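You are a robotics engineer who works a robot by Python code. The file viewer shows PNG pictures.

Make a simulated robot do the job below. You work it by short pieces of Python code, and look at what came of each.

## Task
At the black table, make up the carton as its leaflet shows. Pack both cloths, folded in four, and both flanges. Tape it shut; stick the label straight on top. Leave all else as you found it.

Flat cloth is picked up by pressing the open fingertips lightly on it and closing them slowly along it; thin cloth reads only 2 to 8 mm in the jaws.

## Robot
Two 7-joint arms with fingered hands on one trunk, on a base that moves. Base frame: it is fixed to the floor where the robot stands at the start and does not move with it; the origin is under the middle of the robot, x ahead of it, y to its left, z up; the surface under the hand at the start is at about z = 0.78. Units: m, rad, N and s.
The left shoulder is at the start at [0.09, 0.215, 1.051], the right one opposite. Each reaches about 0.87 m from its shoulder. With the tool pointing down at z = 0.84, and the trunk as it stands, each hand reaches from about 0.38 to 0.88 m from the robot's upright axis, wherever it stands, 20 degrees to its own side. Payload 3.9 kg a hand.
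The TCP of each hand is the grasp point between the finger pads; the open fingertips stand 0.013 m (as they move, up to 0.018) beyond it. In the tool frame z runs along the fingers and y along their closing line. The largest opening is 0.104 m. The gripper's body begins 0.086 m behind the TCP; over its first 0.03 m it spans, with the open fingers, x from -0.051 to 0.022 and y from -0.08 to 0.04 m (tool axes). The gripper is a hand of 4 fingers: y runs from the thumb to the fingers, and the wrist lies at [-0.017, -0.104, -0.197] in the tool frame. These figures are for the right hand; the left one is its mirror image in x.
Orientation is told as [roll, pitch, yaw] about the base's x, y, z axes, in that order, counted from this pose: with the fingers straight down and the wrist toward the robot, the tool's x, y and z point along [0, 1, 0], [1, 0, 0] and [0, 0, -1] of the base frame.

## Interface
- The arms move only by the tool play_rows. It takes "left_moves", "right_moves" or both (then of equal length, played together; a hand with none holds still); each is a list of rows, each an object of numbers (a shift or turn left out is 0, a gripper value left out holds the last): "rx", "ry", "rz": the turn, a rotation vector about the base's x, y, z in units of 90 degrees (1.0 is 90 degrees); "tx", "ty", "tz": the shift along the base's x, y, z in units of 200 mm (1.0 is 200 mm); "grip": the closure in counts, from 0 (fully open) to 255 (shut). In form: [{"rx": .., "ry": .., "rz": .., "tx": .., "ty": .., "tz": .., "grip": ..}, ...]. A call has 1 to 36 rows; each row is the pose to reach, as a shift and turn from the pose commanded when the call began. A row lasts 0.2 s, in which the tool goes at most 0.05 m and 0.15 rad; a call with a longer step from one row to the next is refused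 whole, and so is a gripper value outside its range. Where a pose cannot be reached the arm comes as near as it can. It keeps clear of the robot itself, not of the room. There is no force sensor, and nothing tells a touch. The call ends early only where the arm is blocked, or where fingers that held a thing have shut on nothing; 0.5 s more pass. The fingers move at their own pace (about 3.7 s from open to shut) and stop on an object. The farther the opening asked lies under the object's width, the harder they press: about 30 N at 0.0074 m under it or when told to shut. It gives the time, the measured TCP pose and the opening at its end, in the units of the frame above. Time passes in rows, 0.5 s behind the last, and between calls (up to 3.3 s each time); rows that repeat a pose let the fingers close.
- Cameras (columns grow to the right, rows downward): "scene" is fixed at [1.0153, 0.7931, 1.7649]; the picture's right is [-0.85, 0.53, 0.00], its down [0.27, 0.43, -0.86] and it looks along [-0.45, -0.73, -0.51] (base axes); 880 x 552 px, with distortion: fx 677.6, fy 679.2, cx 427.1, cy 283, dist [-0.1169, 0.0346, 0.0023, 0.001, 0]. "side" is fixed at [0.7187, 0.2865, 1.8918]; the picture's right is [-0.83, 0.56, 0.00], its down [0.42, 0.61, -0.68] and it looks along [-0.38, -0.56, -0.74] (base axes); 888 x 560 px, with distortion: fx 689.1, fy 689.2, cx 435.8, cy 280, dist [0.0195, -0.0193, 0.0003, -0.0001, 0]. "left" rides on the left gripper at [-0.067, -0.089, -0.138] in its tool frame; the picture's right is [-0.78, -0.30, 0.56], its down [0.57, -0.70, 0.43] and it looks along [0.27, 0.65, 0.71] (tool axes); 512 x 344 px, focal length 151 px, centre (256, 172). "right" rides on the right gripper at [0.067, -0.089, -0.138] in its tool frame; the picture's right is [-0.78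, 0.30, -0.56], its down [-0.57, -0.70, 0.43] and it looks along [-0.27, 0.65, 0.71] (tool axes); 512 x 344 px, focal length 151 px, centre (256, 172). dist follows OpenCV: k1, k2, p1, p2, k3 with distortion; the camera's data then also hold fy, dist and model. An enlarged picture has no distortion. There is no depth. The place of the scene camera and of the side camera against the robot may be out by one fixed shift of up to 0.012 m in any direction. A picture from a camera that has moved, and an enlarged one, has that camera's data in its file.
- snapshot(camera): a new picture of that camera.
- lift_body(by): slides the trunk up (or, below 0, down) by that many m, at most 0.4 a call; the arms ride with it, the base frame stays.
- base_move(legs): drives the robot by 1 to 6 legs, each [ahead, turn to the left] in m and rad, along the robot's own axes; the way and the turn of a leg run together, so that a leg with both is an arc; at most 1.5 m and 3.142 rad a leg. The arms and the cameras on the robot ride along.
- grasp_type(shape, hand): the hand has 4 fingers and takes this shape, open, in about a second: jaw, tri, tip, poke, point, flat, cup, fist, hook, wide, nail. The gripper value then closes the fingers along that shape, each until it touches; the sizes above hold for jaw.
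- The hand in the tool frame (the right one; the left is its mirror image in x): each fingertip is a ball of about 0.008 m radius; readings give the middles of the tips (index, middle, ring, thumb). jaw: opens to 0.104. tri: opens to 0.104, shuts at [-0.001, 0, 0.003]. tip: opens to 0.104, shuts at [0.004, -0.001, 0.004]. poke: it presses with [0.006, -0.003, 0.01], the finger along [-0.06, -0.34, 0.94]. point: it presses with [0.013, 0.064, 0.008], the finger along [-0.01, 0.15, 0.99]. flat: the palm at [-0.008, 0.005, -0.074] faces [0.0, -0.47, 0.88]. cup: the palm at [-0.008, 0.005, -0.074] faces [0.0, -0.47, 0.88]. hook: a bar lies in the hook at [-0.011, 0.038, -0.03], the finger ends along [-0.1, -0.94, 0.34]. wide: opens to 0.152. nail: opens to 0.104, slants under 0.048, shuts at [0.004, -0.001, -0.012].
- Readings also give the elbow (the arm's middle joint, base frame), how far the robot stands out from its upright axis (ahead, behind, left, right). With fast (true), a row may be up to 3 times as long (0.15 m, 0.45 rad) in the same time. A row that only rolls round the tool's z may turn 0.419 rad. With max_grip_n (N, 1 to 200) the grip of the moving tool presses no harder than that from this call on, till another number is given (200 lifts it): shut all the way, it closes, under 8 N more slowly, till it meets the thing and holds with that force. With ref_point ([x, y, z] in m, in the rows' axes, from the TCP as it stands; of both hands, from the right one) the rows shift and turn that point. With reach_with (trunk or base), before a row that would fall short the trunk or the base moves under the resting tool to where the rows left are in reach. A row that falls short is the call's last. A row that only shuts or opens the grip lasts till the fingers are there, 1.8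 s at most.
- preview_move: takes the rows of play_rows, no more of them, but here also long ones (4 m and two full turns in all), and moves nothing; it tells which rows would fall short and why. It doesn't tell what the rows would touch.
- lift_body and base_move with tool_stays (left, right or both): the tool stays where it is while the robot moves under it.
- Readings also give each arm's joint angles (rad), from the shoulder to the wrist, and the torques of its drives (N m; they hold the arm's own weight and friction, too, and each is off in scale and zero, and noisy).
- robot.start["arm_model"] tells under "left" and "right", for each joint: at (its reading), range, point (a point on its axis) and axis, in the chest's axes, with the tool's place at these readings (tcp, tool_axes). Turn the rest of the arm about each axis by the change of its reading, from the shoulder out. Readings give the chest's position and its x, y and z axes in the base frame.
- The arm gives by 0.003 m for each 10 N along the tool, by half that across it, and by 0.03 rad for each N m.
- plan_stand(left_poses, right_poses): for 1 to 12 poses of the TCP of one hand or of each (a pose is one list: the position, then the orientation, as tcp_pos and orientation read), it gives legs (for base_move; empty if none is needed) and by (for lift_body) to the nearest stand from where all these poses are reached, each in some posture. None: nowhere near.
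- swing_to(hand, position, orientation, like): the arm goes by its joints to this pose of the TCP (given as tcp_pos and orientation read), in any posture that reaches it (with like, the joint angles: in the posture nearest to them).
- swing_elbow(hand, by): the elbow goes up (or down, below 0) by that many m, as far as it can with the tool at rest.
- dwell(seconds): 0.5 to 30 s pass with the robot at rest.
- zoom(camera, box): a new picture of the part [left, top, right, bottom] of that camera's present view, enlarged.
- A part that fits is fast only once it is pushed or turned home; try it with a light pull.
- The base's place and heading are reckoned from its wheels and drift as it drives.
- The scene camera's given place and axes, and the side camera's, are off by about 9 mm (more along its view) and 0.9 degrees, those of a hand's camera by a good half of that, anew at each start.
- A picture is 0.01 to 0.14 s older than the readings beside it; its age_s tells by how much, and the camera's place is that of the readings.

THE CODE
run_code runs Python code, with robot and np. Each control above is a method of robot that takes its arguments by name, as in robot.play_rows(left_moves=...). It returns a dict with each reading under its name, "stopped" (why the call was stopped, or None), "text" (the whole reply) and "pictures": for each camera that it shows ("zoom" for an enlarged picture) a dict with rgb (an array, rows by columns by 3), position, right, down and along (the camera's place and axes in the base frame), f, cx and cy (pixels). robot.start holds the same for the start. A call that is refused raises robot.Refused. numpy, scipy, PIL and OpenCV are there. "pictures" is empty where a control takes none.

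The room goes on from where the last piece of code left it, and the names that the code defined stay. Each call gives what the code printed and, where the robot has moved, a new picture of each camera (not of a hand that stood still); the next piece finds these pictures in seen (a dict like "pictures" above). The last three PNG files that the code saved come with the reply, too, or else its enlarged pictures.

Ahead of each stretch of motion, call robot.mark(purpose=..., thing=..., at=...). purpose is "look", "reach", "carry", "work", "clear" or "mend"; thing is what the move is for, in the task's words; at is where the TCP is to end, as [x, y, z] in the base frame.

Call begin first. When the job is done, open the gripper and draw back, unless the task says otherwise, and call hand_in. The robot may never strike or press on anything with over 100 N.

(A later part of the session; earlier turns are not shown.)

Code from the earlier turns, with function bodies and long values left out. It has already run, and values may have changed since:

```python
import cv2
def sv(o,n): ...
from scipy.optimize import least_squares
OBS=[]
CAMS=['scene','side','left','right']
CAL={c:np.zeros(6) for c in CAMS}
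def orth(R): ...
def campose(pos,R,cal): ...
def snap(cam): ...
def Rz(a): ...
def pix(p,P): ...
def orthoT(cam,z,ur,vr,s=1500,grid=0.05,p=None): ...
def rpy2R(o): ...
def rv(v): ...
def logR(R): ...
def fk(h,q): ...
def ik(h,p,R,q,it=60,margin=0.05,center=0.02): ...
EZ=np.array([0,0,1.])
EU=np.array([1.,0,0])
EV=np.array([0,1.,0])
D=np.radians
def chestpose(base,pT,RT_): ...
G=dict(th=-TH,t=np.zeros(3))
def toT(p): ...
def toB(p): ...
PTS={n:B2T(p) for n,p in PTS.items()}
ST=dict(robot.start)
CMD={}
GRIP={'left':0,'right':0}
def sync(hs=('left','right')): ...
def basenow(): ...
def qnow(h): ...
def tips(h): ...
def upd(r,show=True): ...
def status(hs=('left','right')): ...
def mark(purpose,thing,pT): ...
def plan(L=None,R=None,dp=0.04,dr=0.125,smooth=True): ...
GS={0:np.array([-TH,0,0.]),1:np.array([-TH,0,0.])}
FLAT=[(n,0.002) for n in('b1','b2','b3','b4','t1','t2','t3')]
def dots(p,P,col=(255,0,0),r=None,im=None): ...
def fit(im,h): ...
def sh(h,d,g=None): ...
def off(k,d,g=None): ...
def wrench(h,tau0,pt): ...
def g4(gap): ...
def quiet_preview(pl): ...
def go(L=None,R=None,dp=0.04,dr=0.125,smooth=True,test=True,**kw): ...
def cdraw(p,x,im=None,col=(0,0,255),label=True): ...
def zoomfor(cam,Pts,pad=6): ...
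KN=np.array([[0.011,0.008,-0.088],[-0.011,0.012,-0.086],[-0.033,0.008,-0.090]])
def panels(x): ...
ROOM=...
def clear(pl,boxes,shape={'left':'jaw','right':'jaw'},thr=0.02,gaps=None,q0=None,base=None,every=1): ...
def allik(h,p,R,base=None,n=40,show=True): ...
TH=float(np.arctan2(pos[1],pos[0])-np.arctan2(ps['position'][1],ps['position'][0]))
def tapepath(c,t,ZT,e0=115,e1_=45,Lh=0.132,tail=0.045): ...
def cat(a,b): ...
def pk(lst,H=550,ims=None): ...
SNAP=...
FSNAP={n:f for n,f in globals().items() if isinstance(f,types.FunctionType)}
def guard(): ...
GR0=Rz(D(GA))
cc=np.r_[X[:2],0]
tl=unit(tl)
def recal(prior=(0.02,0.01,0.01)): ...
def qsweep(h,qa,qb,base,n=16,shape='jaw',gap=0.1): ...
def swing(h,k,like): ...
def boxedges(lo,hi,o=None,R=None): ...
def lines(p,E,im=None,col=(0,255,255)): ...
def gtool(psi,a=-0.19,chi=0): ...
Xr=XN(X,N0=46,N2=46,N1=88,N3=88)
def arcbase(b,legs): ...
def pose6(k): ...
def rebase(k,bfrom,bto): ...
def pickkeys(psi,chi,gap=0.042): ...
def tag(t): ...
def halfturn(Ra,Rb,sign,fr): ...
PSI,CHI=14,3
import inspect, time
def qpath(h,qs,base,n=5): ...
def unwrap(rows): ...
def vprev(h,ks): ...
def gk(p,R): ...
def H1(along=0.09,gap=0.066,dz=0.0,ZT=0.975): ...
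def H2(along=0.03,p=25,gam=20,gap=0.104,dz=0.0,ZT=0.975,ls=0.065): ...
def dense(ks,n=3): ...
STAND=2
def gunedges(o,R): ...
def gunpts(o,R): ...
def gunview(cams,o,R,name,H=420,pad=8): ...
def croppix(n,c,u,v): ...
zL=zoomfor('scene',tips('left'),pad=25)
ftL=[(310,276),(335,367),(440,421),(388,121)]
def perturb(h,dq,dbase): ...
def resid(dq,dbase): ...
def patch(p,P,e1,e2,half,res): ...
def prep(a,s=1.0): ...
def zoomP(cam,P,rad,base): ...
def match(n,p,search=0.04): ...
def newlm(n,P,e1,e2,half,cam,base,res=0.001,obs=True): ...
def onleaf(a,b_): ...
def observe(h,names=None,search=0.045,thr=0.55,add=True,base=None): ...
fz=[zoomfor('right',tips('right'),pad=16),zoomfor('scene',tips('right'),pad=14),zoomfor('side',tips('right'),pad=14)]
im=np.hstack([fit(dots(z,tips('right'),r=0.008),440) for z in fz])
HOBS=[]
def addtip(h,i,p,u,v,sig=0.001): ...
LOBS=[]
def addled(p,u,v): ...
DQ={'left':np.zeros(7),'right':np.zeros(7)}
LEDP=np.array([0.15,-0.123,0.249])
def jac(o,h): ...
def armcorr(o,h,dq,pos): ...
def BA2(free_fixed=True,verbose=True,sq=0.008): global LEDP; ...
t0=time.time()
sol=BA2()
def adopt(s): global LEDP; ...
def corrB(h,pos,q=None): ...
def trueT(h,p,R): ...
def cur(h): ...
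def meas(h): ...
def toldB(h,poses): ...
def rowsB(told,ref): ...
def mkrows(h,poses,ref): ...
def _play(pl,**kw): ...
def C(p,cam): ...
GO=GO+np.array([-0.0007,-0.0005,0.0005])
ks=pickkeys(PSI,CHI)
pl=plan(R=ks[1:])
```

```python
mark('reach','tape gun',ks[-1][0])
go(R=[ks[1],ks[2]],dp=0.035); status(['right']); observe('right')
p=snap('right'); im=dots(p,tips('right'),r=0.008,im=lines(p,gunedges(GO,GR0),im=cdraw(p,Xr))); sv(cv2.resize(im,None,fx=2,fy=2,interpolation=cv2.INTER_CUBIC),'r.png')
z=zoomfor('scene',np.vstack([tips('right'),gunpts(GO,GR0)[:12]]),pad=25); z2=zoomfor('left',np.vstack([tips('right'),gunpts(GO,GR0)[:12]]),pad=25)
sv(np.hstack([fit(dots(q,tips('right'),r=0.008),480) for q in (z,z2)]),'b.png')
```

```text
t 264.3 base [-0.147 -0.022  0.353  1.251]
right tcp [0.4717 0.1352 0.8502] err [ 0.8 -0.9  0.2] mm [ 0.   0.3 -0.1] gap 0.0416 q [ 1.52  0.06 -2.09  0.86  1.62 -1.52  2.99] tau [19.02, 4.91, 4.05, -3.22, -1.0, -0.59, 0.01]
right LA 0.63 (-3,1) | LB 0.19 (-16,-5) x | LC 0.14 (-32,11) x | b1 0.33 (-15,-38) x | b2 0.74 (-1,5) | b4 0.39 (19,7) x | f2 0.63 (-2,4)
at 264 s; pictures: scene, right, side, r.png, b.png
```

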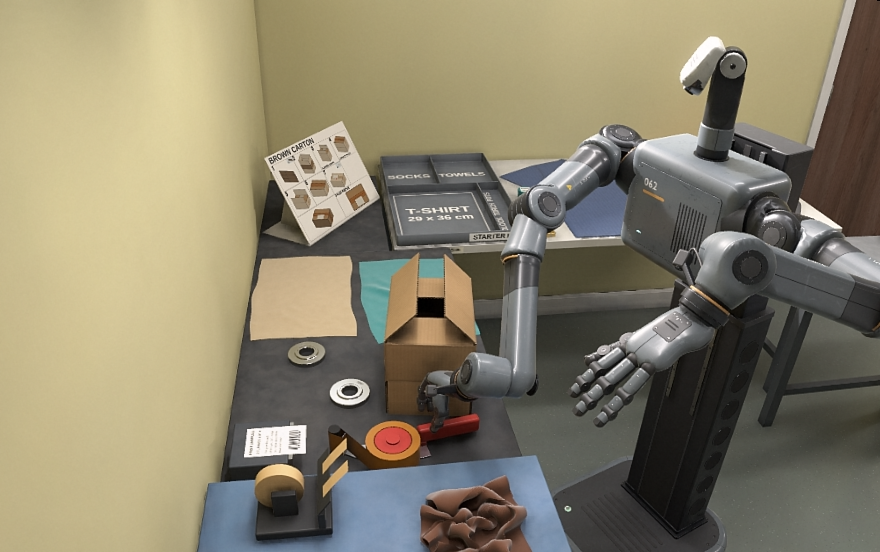

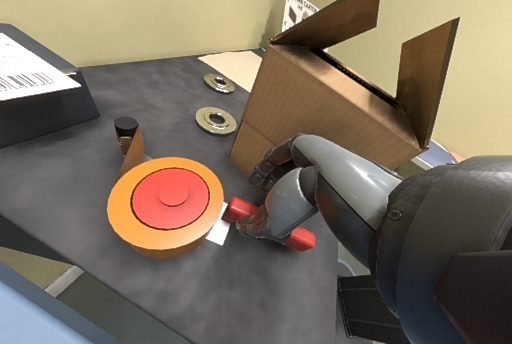

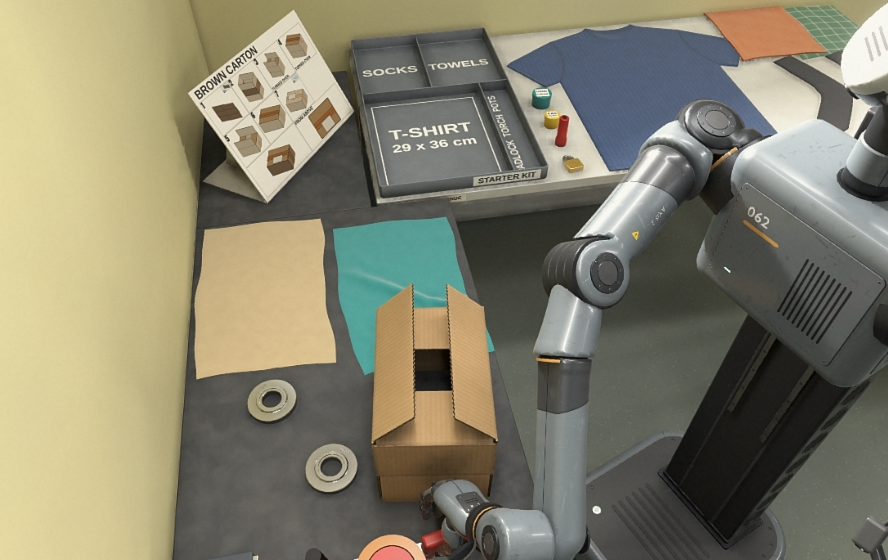

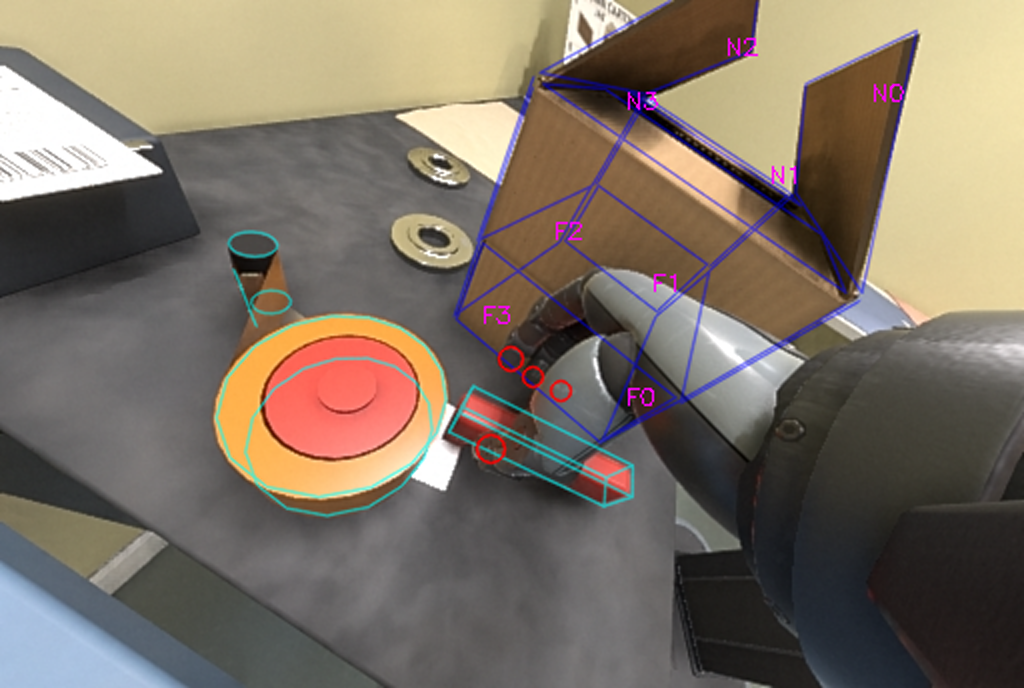

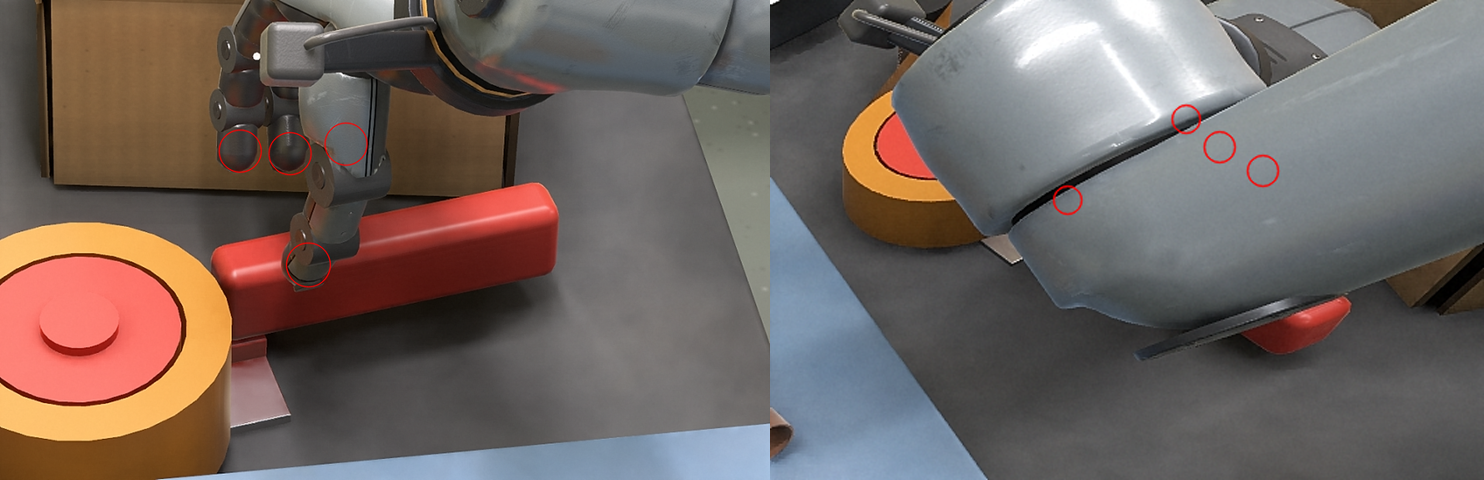

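```python
kg=off(ks[-1],[0,-0.001,-0.002])
go(R=[kg],dp=0.022); tau_free=np.array(ST['right_joint torques'])
mark('work','tape gun',kg[0])
go(R=[(kg[0],kg[1],255)],test=False,max_grip_n=200); status(['right']); print(ST['right_fingertips'])
mark('carry','tape gun',kg[0]+[0,0,0.34])
go(R=[off(kg,[0,0.003,0.05],255)],dp=0.018); status(['right']); print(ST['right_fingertips'])
print('wrench',wrench('right',tau_free,meas('right')[0]))
GINT=(kg[1].T@(GO-kg[0]),kg[1].T@GR0)   # gun in the tool frame
def gunnow():
    p,R=meas('right'); return p+R@GINT[0],R@GINT[1]
gunview(['right','scene'],*gunnow(),'g.png',H=480);
```

```text
t 266.0 base [-0.147 -0.022  0.353  1.25 ]
right tcp [0.4722 0.133  0.8079] err [ 1.1 -0.8  0.3] mm [-0.  -0.2  0. ] gap 0.0308 q [ 1.35 -0.05 -2.06  0.61  1.5  -1.51  2.92] tau [19.04, 2.86, 3.0, -3.46, -0.97, -0.55, 0.01]
[[0.008, 0.0229, 0.0047], [-0.0104, 0.0234, 0.0042], [-0.0307, 0.0228, -0.0003], [-0.0007, -0.0248, 0.0031]]
t 267.5 base [-0.146 -0.022  0.353  1.25 ]
right tcp [0.471  0.1343 0.8566] err [ 0.4 -1.1  0. ] mm [-0.1  0.3  0.3] gap 0.0143 q [ 1.49  0.1  -1.99  0.9   1.52 -1.58  3.  ] tau [21.9, 4.62, 5.48, -3.82, -1.57, -1.02, 0.27]
[[0.0087, 0.0147, 0.0045], [-0.0103, 0.0153, 0.0031], [-0.0314, 0.0149, -0.0012], [0.0001, -0.0176, 0.0031]]
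wrench [-1.5694  1.1056  6.2808]
at 267 s; pictures: scene, right, side, g.png
```

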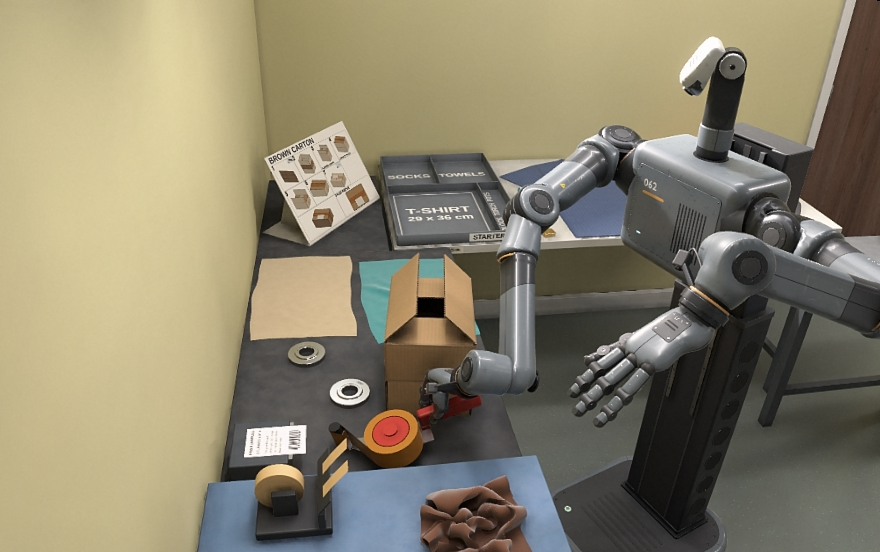

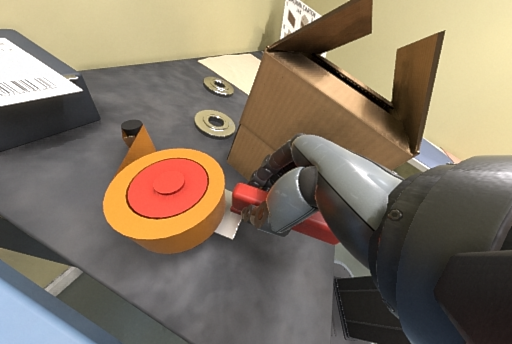

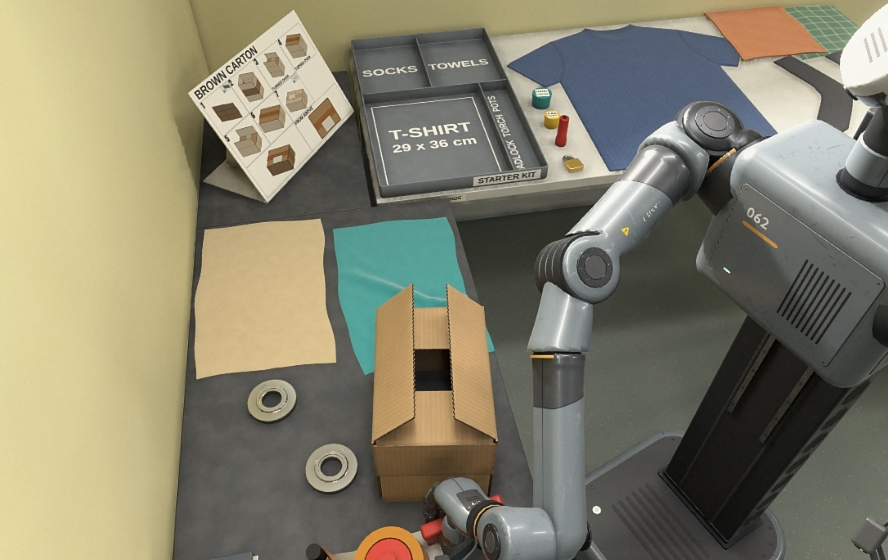

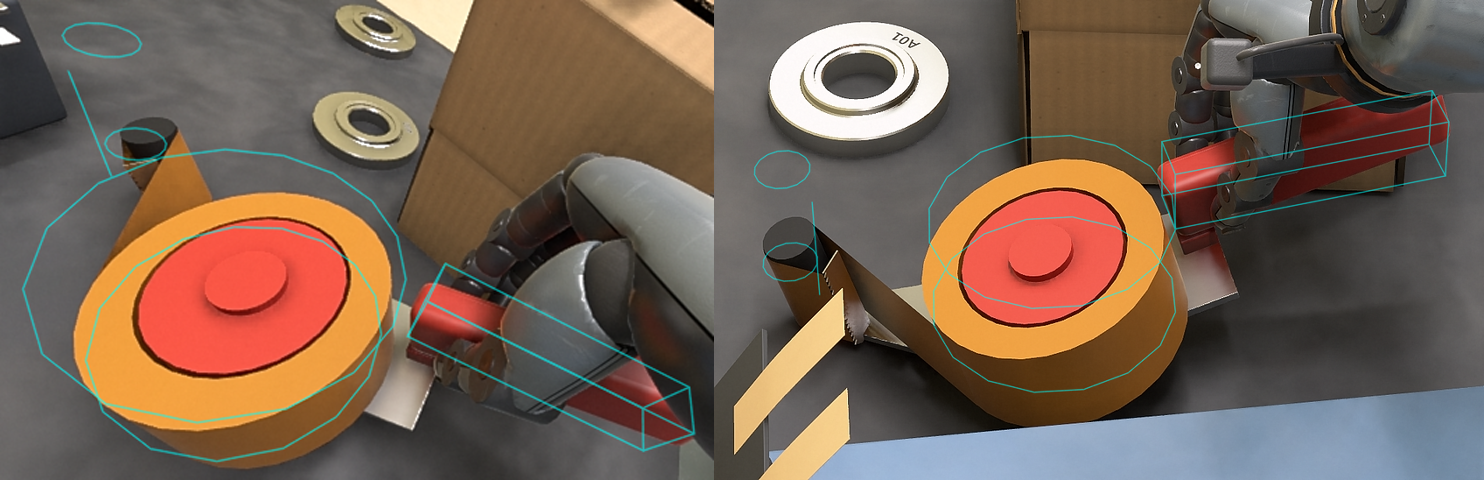

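```python
GP={'rol':GR0.T@(PTS['rol']-GO),'hub':GR0.T@(PTS['hub']-GO)}; print(GP)
gz=gunview(['right','scene'],*gunnow(),'g.png',H=480)
def gfit(picks,o0,R0_,sig=(0.02,0.3),extra=None):
    def f(x):
        R=rv(x[3:])@R0_; o=o0+x[:3]; r=[]
        for p,u,v,key in picks:
            P=o+R@(GP[key] if isinstance(key,str) else np.array(key)); uu,vv=pix(p,P[None]); sc=((P-p['position'])@p['along'])/p['f']/0.0008; r+=[(uu[0]-u)*sc,(vv[0]-v)*sc]
        return np.r_[r,x[:3]/sig[0],x[3:]/sig[1],extra(o,R) if extra else []]
    s=least_squares(f,np.zeros(6),loss='soft_l1',f_scale=2); print('res',np.round(s.fun[:2*len(picks)],1)); return o0+s.x[:3],rv(s.x[3:])@R0_
def inhandle(o,R):
    T_=(tips('right')-o)@R; return [(T_[:,1].reshape(-1)[[1,3]].mean()-0.026)/0.001]
pks=pk([(149,130,'rol'),(246,279,'hub'),(787,234,'rol'),(1040,249,'hub')],H=480,ims=(gz['right'],gz['scene']))
o_,R_=gfit(pks,*gunnow(),extra=inhandle); print(o_,np.round(np.degrees(logR(R_@GR0.T)),1)); print((tips('right')-o_)@R_)
gunview(['right','scene'],o_,R_,'g.png',H=480);
z=zoomfor('scene',tips('right'),pad=12); z2=zoomfor('right',tips('right'),pad=20); sv(np.hstack([fit(dots(q,tips('right'),r=0.008),480) for q in (z2,z)]),'b.png')
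```

```text
{'rol': array([0.0001, 0.0003, 0.0277]), 'hub': array([-0.1056,  0.0577,  0.0296])}
res [ 0.2 -2.2  0.2 -1.2  1.2  1.7  0.2  0.9]
[0.6566 0.1244 0.8101] [-0.5 12.  -3.1]
[[-0.1793  0.0111  0.0078]
 [-0.197   0.0092  0.001 ]
 [-0.2178  0.0082 -0.0043]
 [-0.1891  0.0427  0.0027]]
at 267 s; pictures: g.png, b.png
```

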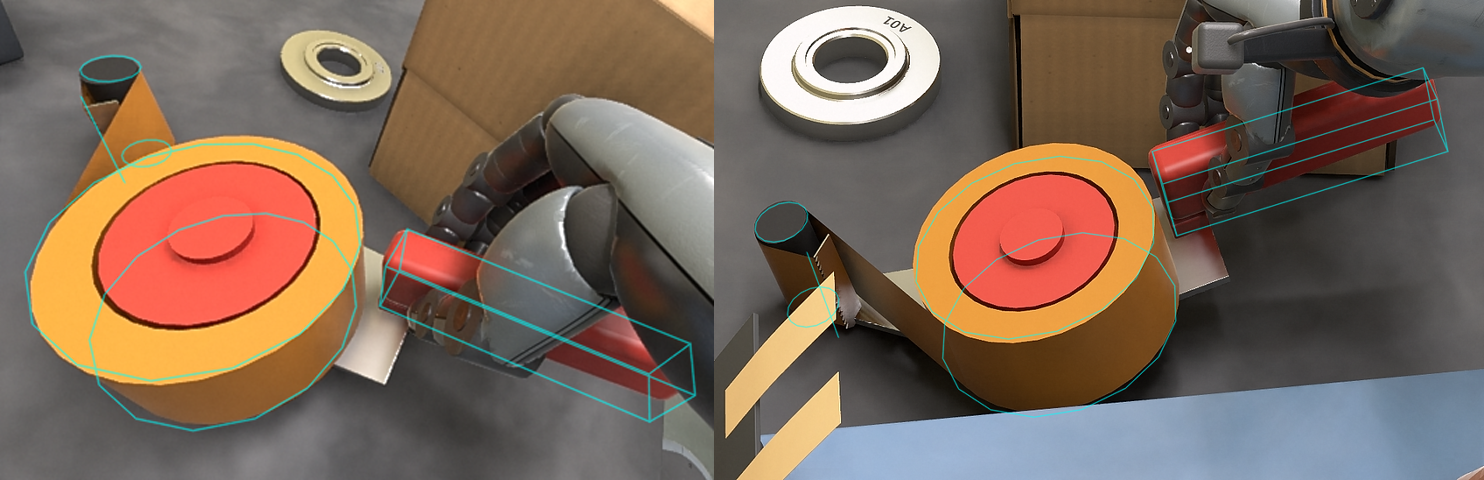

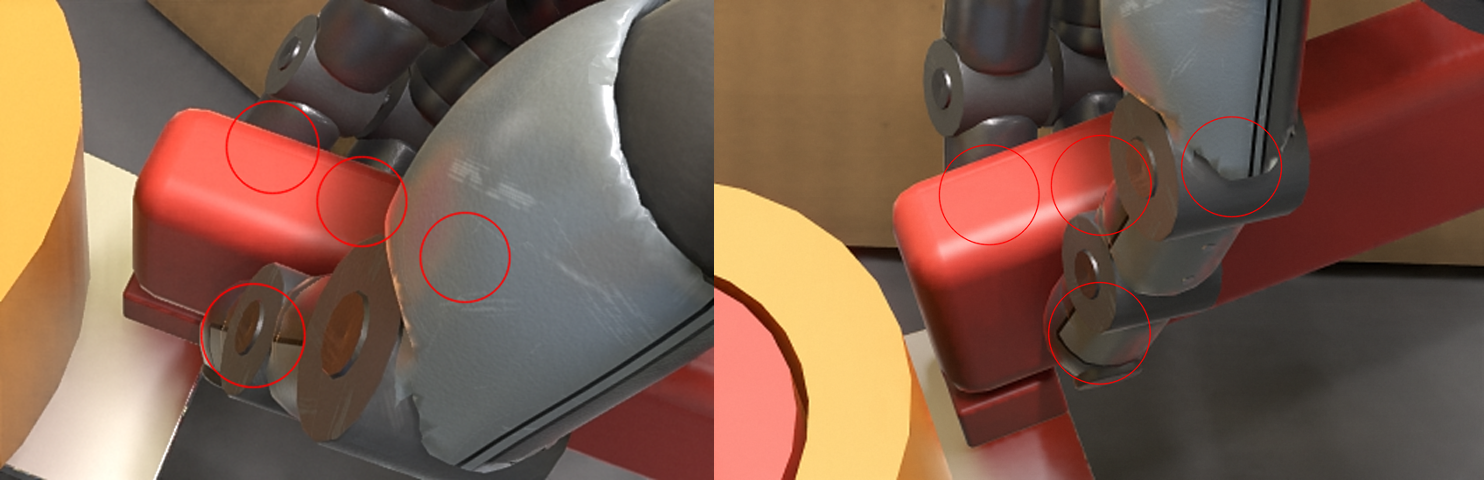

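```python
p_,Rm_=meas('right'); GINT=(Rm_.T@(o_-p_),Rm_.T@R_)
go(R=[sh('right',[0,0.004,0.025])],dp=0.0125); status(['right']); print(ST['right_fingertips'])
gz=gunview(['right','scene'],*gunnow(),'g.png',H=480);
```

```text
t 268.5 base [-0.146 -0.022  0.353  1.25 ]
right tcp [0.4713 0.1372 0.8811] err [ 1.1 -1.1  0.7] mm [0.  0.2 0.2] gap 0.014 q [ 1.54  0.15 -1.96  0.97  1.53 -1.61  3.01] tau [22.0, 5.43, 5.59, -3.74, -1.61, -1.01, 0.25]
[[0.0087, 0.0147, 0.0045], [-0.0103, 0.0153, 0.0031], [-0.0317, 0.015, 0.0002], [0.0001, -0.0176, 0.0031]]
at 269 s; pictures: scene, right, side, g.png
```

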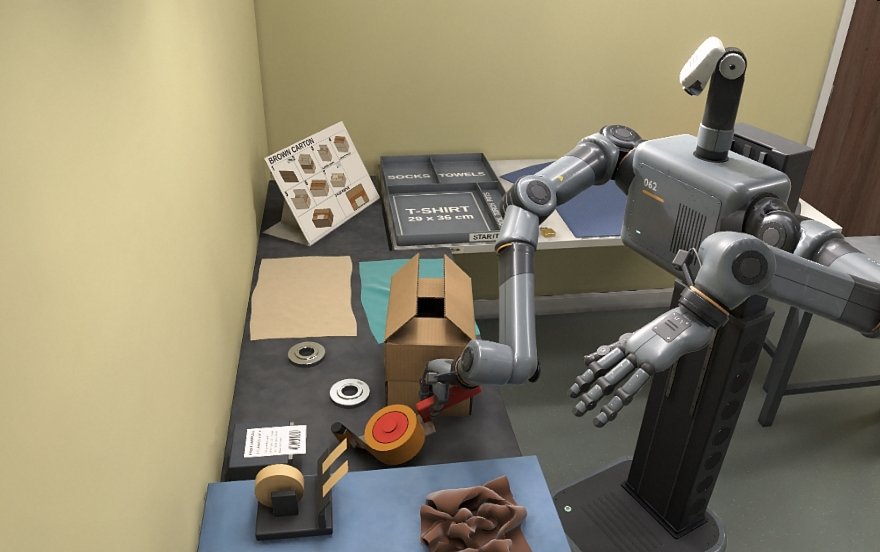

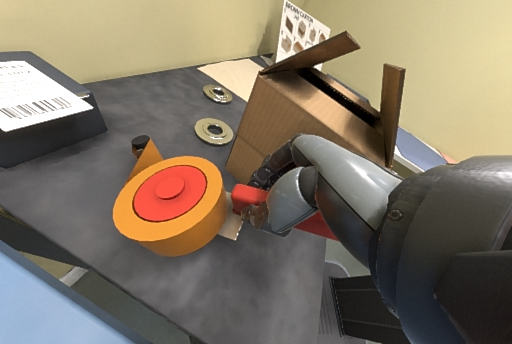

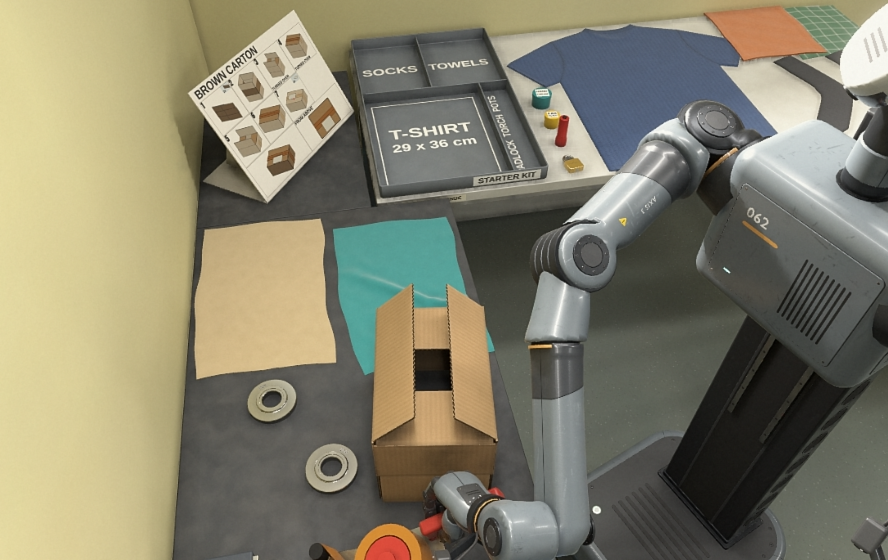

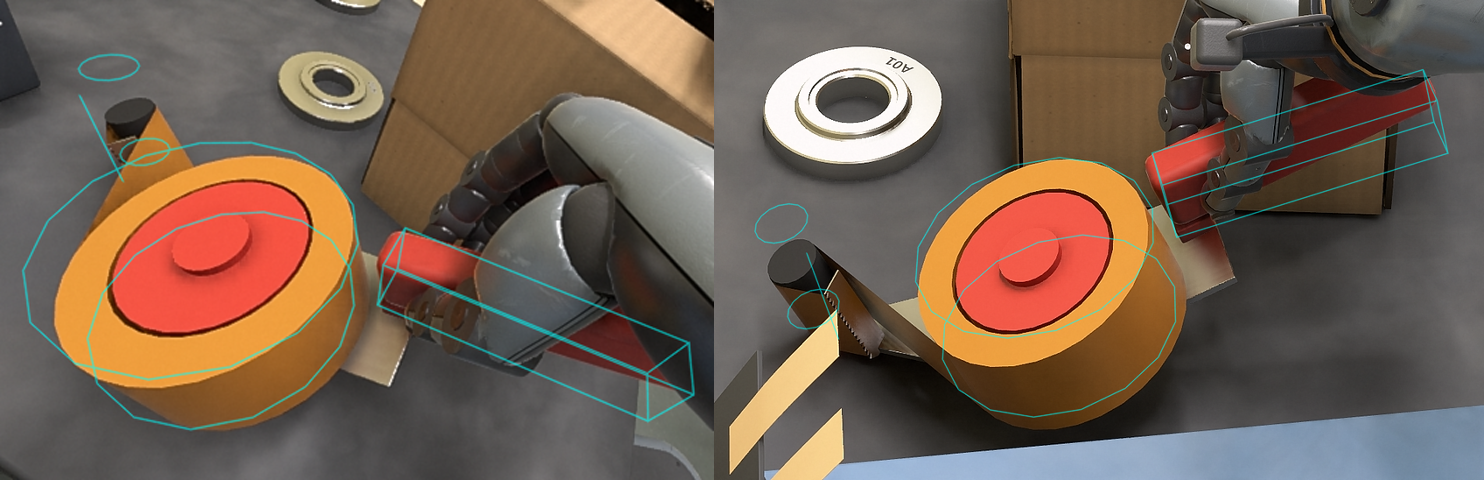

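```python
pks=pk([(130,112,'rol'),(211,243,'hub'),(797,258,'rol'),(1028,255,'hub')],H=480,ims=(gz['right'],gz['scene']))
o_,R_=gfit(pks,*gunnow(),extra=inhandle); print(o_,np.round(np.degrees(logR(R_@GR0.T)),1)); print((tips('right')-o_)@R_)
p_,Rm_=meas('right'); GINT=(Rm_.T@(o_-p_),Rm_.T@R_)
def jacT(h,q=None):
    q=qnow(h) if q is None else q; b=basenow(); _,_,P,Ax=fk(h,q); return P@Rz(b[2]).T+[b[0],b[1],b[3]],Ax@Rz(b[2]).T
qa=np.array([1.52,0.06,-2.09,0.86,1.62,-1.52,2.99]); ta=np.array([19.02,4.91,4.05,-3.22,-1.0,-0.59,0.01])
qb=np.array([1.49,0.1,-1.99,0.9,1.52,-1.58,3.0]); tb=np.array([21.9,4.62,5.48,-3.82,-1.57,-1.02,0.27])
P,A=jacT('right',qb); pc=np.array([0.471,0.134,0.857]); JF=np.cross(A,pc-P)@EZ; JM=A@(-EV); JX=A@EU
print('per N',np.round(JF,3),'\nper Nm (head up)',np.round(JM,2),'\nper Nm about u',np.round(JX,2),'\ndiff',tb-ta, '\ndq',qb-qa)
```

```text
res [ 0.6 -1.9 -0.5 -1.3 -0.1  1.9  2.4  0.5]
[0.6463 0.1226 0.8102] [-5.6 21.9 -3.6]
[[-0.1773  0.0109  0.0027]
 [-0.1934  0.0092 -0.0073]
 [-0.2124  0.0084 -0.0176]
 [-0.1867  0.0426 -0.0019]]
per N [ 0.538  0.148  0.056 -0.174 -0.124 -0.102  0.017] 
per Nm (head up) [ 0.9   0.3  -0.49 -0.61 -0.79 -0.03  0.62] 
per Nm about u [ 0.33  0.03  0.86 -0.23  0.18  0.94  0.28] 
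diff [ 2.88 -0.29  1.43 -0.6  -0.57 -0.43  0.26] 
dq [-0.03  0.04  0.1   0.04 -0.1  -0.06  0.01]
at 269 s; pictures: none, as the robot has not moved
```

```python
mark('mend','tape gun',kg[0])
go(R=[off(kg,[0,0.001,0.03],255),off(kg,[0,0,0.0005],255)],dp=0.02); status(['right'])
go(R=[sh('right',[0,0,0],g4(0.04))],test=False); status(['right'])
gz=gunview(['right','scene'],GO,GR0,'g.png',H=480)
print(KN)
```

```text
t 270.2 base [-0.148 -0.023  0.353  1.25 ]
right tcp [0.4722 0.1319 0.8101] err [ 1.6 -0.6  3. ] mm [ 0.4 -0.7  0.1] gap 0.0136 q [ 1.35 -0.03 -2.    0.64  1.45 -1.53  2.94] tau [16.75, 2.46, 3.47, -2.56, -0.72, 0.16, -0.16]
t 271.7 base [-0.147 -0.022  0.354  1.25 ]
right tcp [0.4712 0.132  0.8069] err [ 0.6 -0.5 -0.2] mm [ 0.3 -0.2  0.1] gap 0.0403 q [ 1.34 -0.04 -2.    0.62  1.45 -1.53  2.92] tau [19.17, 3.44, 3.4, -2.84, -1.04, -0.63, 0.05]
[[ 0.011  0.008 -0.088]
 [-0.011  0.012 -0.086]
 [-0.033  0.008 -0.09 ]]
at 272 s; pictures: scene, right, side, g.png
```

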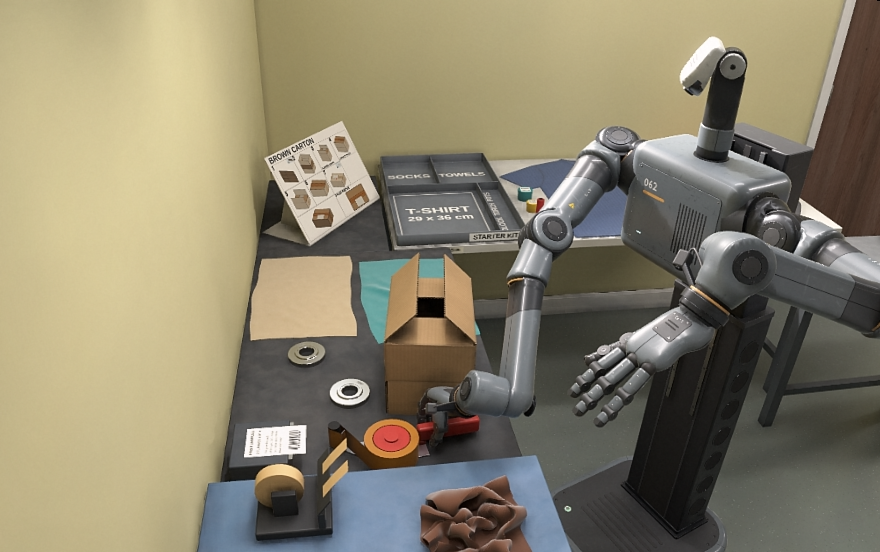

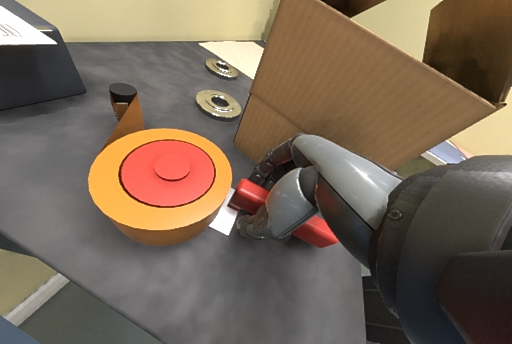

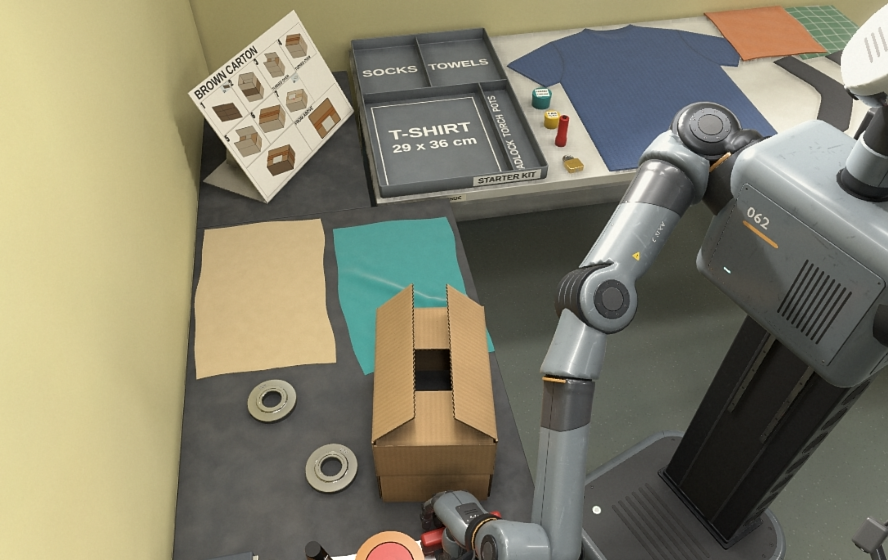

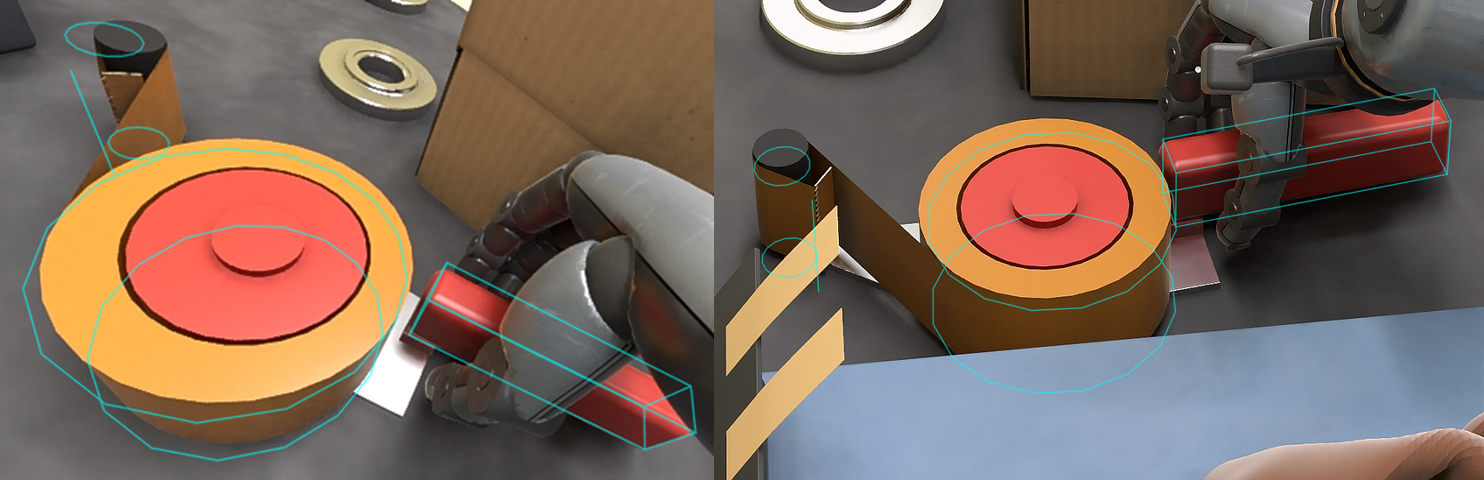

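```python
GHOME=(GO.copy(),GR0.copy())
pks=pk([(130,38,'rol'),(257,236,'hub'),(781,149,'rol'),(1044,198,'hub')],H=480,ims=(gz['right'],gz['scene']))
flat=lambda o,R:[R[0,2]/0.002,R[1,2]/0.002,(o[2]-0.8095)/0.001]
GO1,GR1=gfit(pks,GO,GR0,extra=flat); print(GO1,np.degrees(np.arctan2(GR1[1,0],GR1[0,0])))
sv(orthoT('scene',0.78,(0.2,0.5),(-0.05,0.35),s=1800),'a.png')
FA=np.array([0,0.88,0.47]); PN=np.array([0,-0.47,0.88]); PALM=np.array([-0.008,0.005,-0.074])
def hooktool(phi=62,a=-0.22,fl=0.022,nr=0.011):
    """TCP and tool axes in the gun frame; handle centre at fl along the hand and nr off the palm point"""
    z=np.array([0,-np.sin(D(phi)),-np.cos(D(phi))]); x=np.array([-1.0,0,0]); R=np.stack([x,np.cross(z,x),z],1)
    hc=PALM+FA*fl+PN*nr; hc[0]=-0.011
    return np.array([a,0.026,0])-R@hc,R
pt,Rt=hooktool(); print(pt,Rt)
def gk(p,R): return (p+R@pt,R@Rt)
b0=basenow()
for yaw,go_ in ((5,(0.46,0.13)),(15,(0.46,0.15)),(25,(0.45,0.18))):
    Rg=Rz(D(yaw)); og=np.array([*go_,0.8095]); p1,R1=gtool(PSI,chi=CHI); kd=(og+Rg@p1,Rg@R1); kh=gk(og,Rg)
    print(yaw,'drag end',kd[0],vprev('right',[off(cur('right'),[0,0,0.01]),off(kd,[0,0,0.01]),kd,off(kd,[0,0,0.08])])[:170]); print('hook',kh[0]); allik('right',*kh,n=20)
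gp=tapepath(cc,tl,0.975,e0=112); tp=[gk(*g) for g in gp]
for i in (0,4,8): print('tape',i,tp[i][0]); allik('right',*tp[i],n=20)
```

```text
res [ 0.1 -2.4  0.4 -0.7  0.1  0.4  0.8  1.7]
[0.6628 0.1211 0.8086] 5.07441790174177
[-0.231  -0.0307 -0.0084] [[-1.      0.      0.    ]
 [ 0.      0.4695 -0.8829]
 [ 0.     -0.8829 -0.4695]]
5 drag end [0.2685 0.1393 0.8095] right hand would fall short: row 2, 3, 4 (row 2: joint 6, 7 at its end (1 is at the shoulder); short by 0.112 m and 0.017 rad; another posture of the arm reaches the last
hook [0.2326 0.0793 0.8011]
  m 0.46 [ 1.61  0.14 -2.11  1.52  1.78 -1.15  0.27] elbow [ 0.25 -0.03  1.25]
  m 0.08 [ 0.92  0.24 -1.23  1.17 -2.27  1.77  2.92] elbow [ 0.23 -0.12  1.09]
  m 0.06 [ 0.67  0.17 -1.19  1.45  0.66 -1.95 -0.03] elbow [ 0.18 -0.14  1.03]
  m 0.06 [ 0.23 -0.34 -0.6   1.21 -0.4  -1.95 -0.63] elbow [ 0.03 -0.07  0.99]
  m 0.05 [ 0.2  -0.35 -0.29  1.42  2.5   1.95  2.13] elbow [ 0.03 -0.08  0.99]
15 drag end [0.2697 0.1259 0.8095] right hand would fall short: row 2, 3, 4 (row 2: joint 6, 7 at its end (1 is at the shoulder); short by 0.1 m and 0.07 rad; another posture of the arm reaches the last po
hook [0.2448 0.0606 0.8011]
  m 0.40 [ 1.66  0.16 -2.17  1.62  1.7  -1.09  0.2 ] elbow [ 0.26 -0.04  1.26]
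  m 0.21 [ 0.89  0.31 -1.24  1.29 -2.34  1.77  2.79] elbow [ 0.24 -0.14  1.08]
  m 0.07 [ 0.13 -0.33 -0.6   1.3  -0.52 -1.89 -0.85] elbow [ 0.01 -0.08  0.99]
  m 0.05 [ 0.1  -0.35 -0.32  1.53  2.42  1.89  1.91] elbow [ 0.01 -0.09  0.99]
25 drag end [0.2668 0.1233 0.8095] right hand would fall short: row 2, 3, 4 (row 2: joint 6, 7 at its end (1 is at the shoulder); short by 0.08 m and 0.105 rad; the last pose is in reach with the trunk mov
hook [0.2536 0.0546 0.8011]
  m 0.36 [ 1.69  0.16 -2.21  1.69  1.61 -1.05  0.13] elbow [ 0.26 -0.03  1.27]
  m 0.12 [ 0.69  0.31 -1.32  1.62  0.62 -1.89 -0.26] elbow [ 0.2  -0.17  1.04]
  m 0.09 [ 0.16 -0.17 -0.76  1.4  -0.35 -1.92 -0.9 ] elbow [ 0.03 -0.12  0.98]
  m 0.05 [ 0.02 -0.35 -0.35  1.6   2.38  1.82  1.72] elbow [-0.01 -0.09  0.98]
tape 0 [ 0.4231 -0.2711  1.1557]
  m 0.40 [-0.42  0.07  0.61  2.11 -1.38  0.5  -2.57] elbow [-0.09 -0.27  0.98]
  m 0.37 [ 1.04  2.18 -2.01  2.14 -1.4  -1.11 -1.33] elbow [ 0.05 -0.47  1.36]
  m 0.26 [-0.89  0.95  0.5   2.1  -2.   -0.32 -1.25] elbow [-0.09 -0.48  1.16]
  m 0.24 [-0.65  0.43  0.31  2.27 -0.12  0.03  2.63] elbow [-0.12 -0.37  1.03]
  m 0.11 [2.85 1.58 2.43 2.39 2.1  1.43 1.56] elbow [ 0.12 -0.42  1.42]
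  m 0.08 [-0.89  0.86  0.55  2.43  2.17  0.25  0.8 ] elbow [-0.1  -0.47  1.15]
tape 4 [0.4636 0.0041 1.2072]
  m 0.18 [-0.76  2.39  0.41  2.32 -0.17 -1.11 -2.46] elbow [ 0.17 -0.36  1.42]
  m 0.17 [ 0.08 -0.06 -0.22  2.34 -0.39 -0.97  1.6 ] elbow [ 0.04 -0.17  0.96]
  m 0.11 [ 1.84  1.6  -2.27  2.41 -0.31 -1.17 -2.7 ] elbow [ 0.2  -0.4   1.36]
tape 8 [0.5004 0.2544 1.0717]
  m 0.57 [ 0.73  0.17 -0.83  1.46 -0.52 -1.29  2.1 ] elbow [ 0.2  -0.13  1.05]
  m 0.32 [ 1.85  0.48 -1.86  1.46 -2.54  1.25 -0.32] elbow [ 0.28 -0.1   1.35]
  m 0.26 [ 0.63  0.05 -0.43  1.65  2.6   1.23 -1.52] elbow [ 0.17 -0.12  1.03]
  m 0.07 [ 2.04  0.38 -2.35  1.69  0.62 -1.15 -2.93] elbow [ 0.25 -0.07  1.39]
at 272 s; pictures: scene, side, a.png
```

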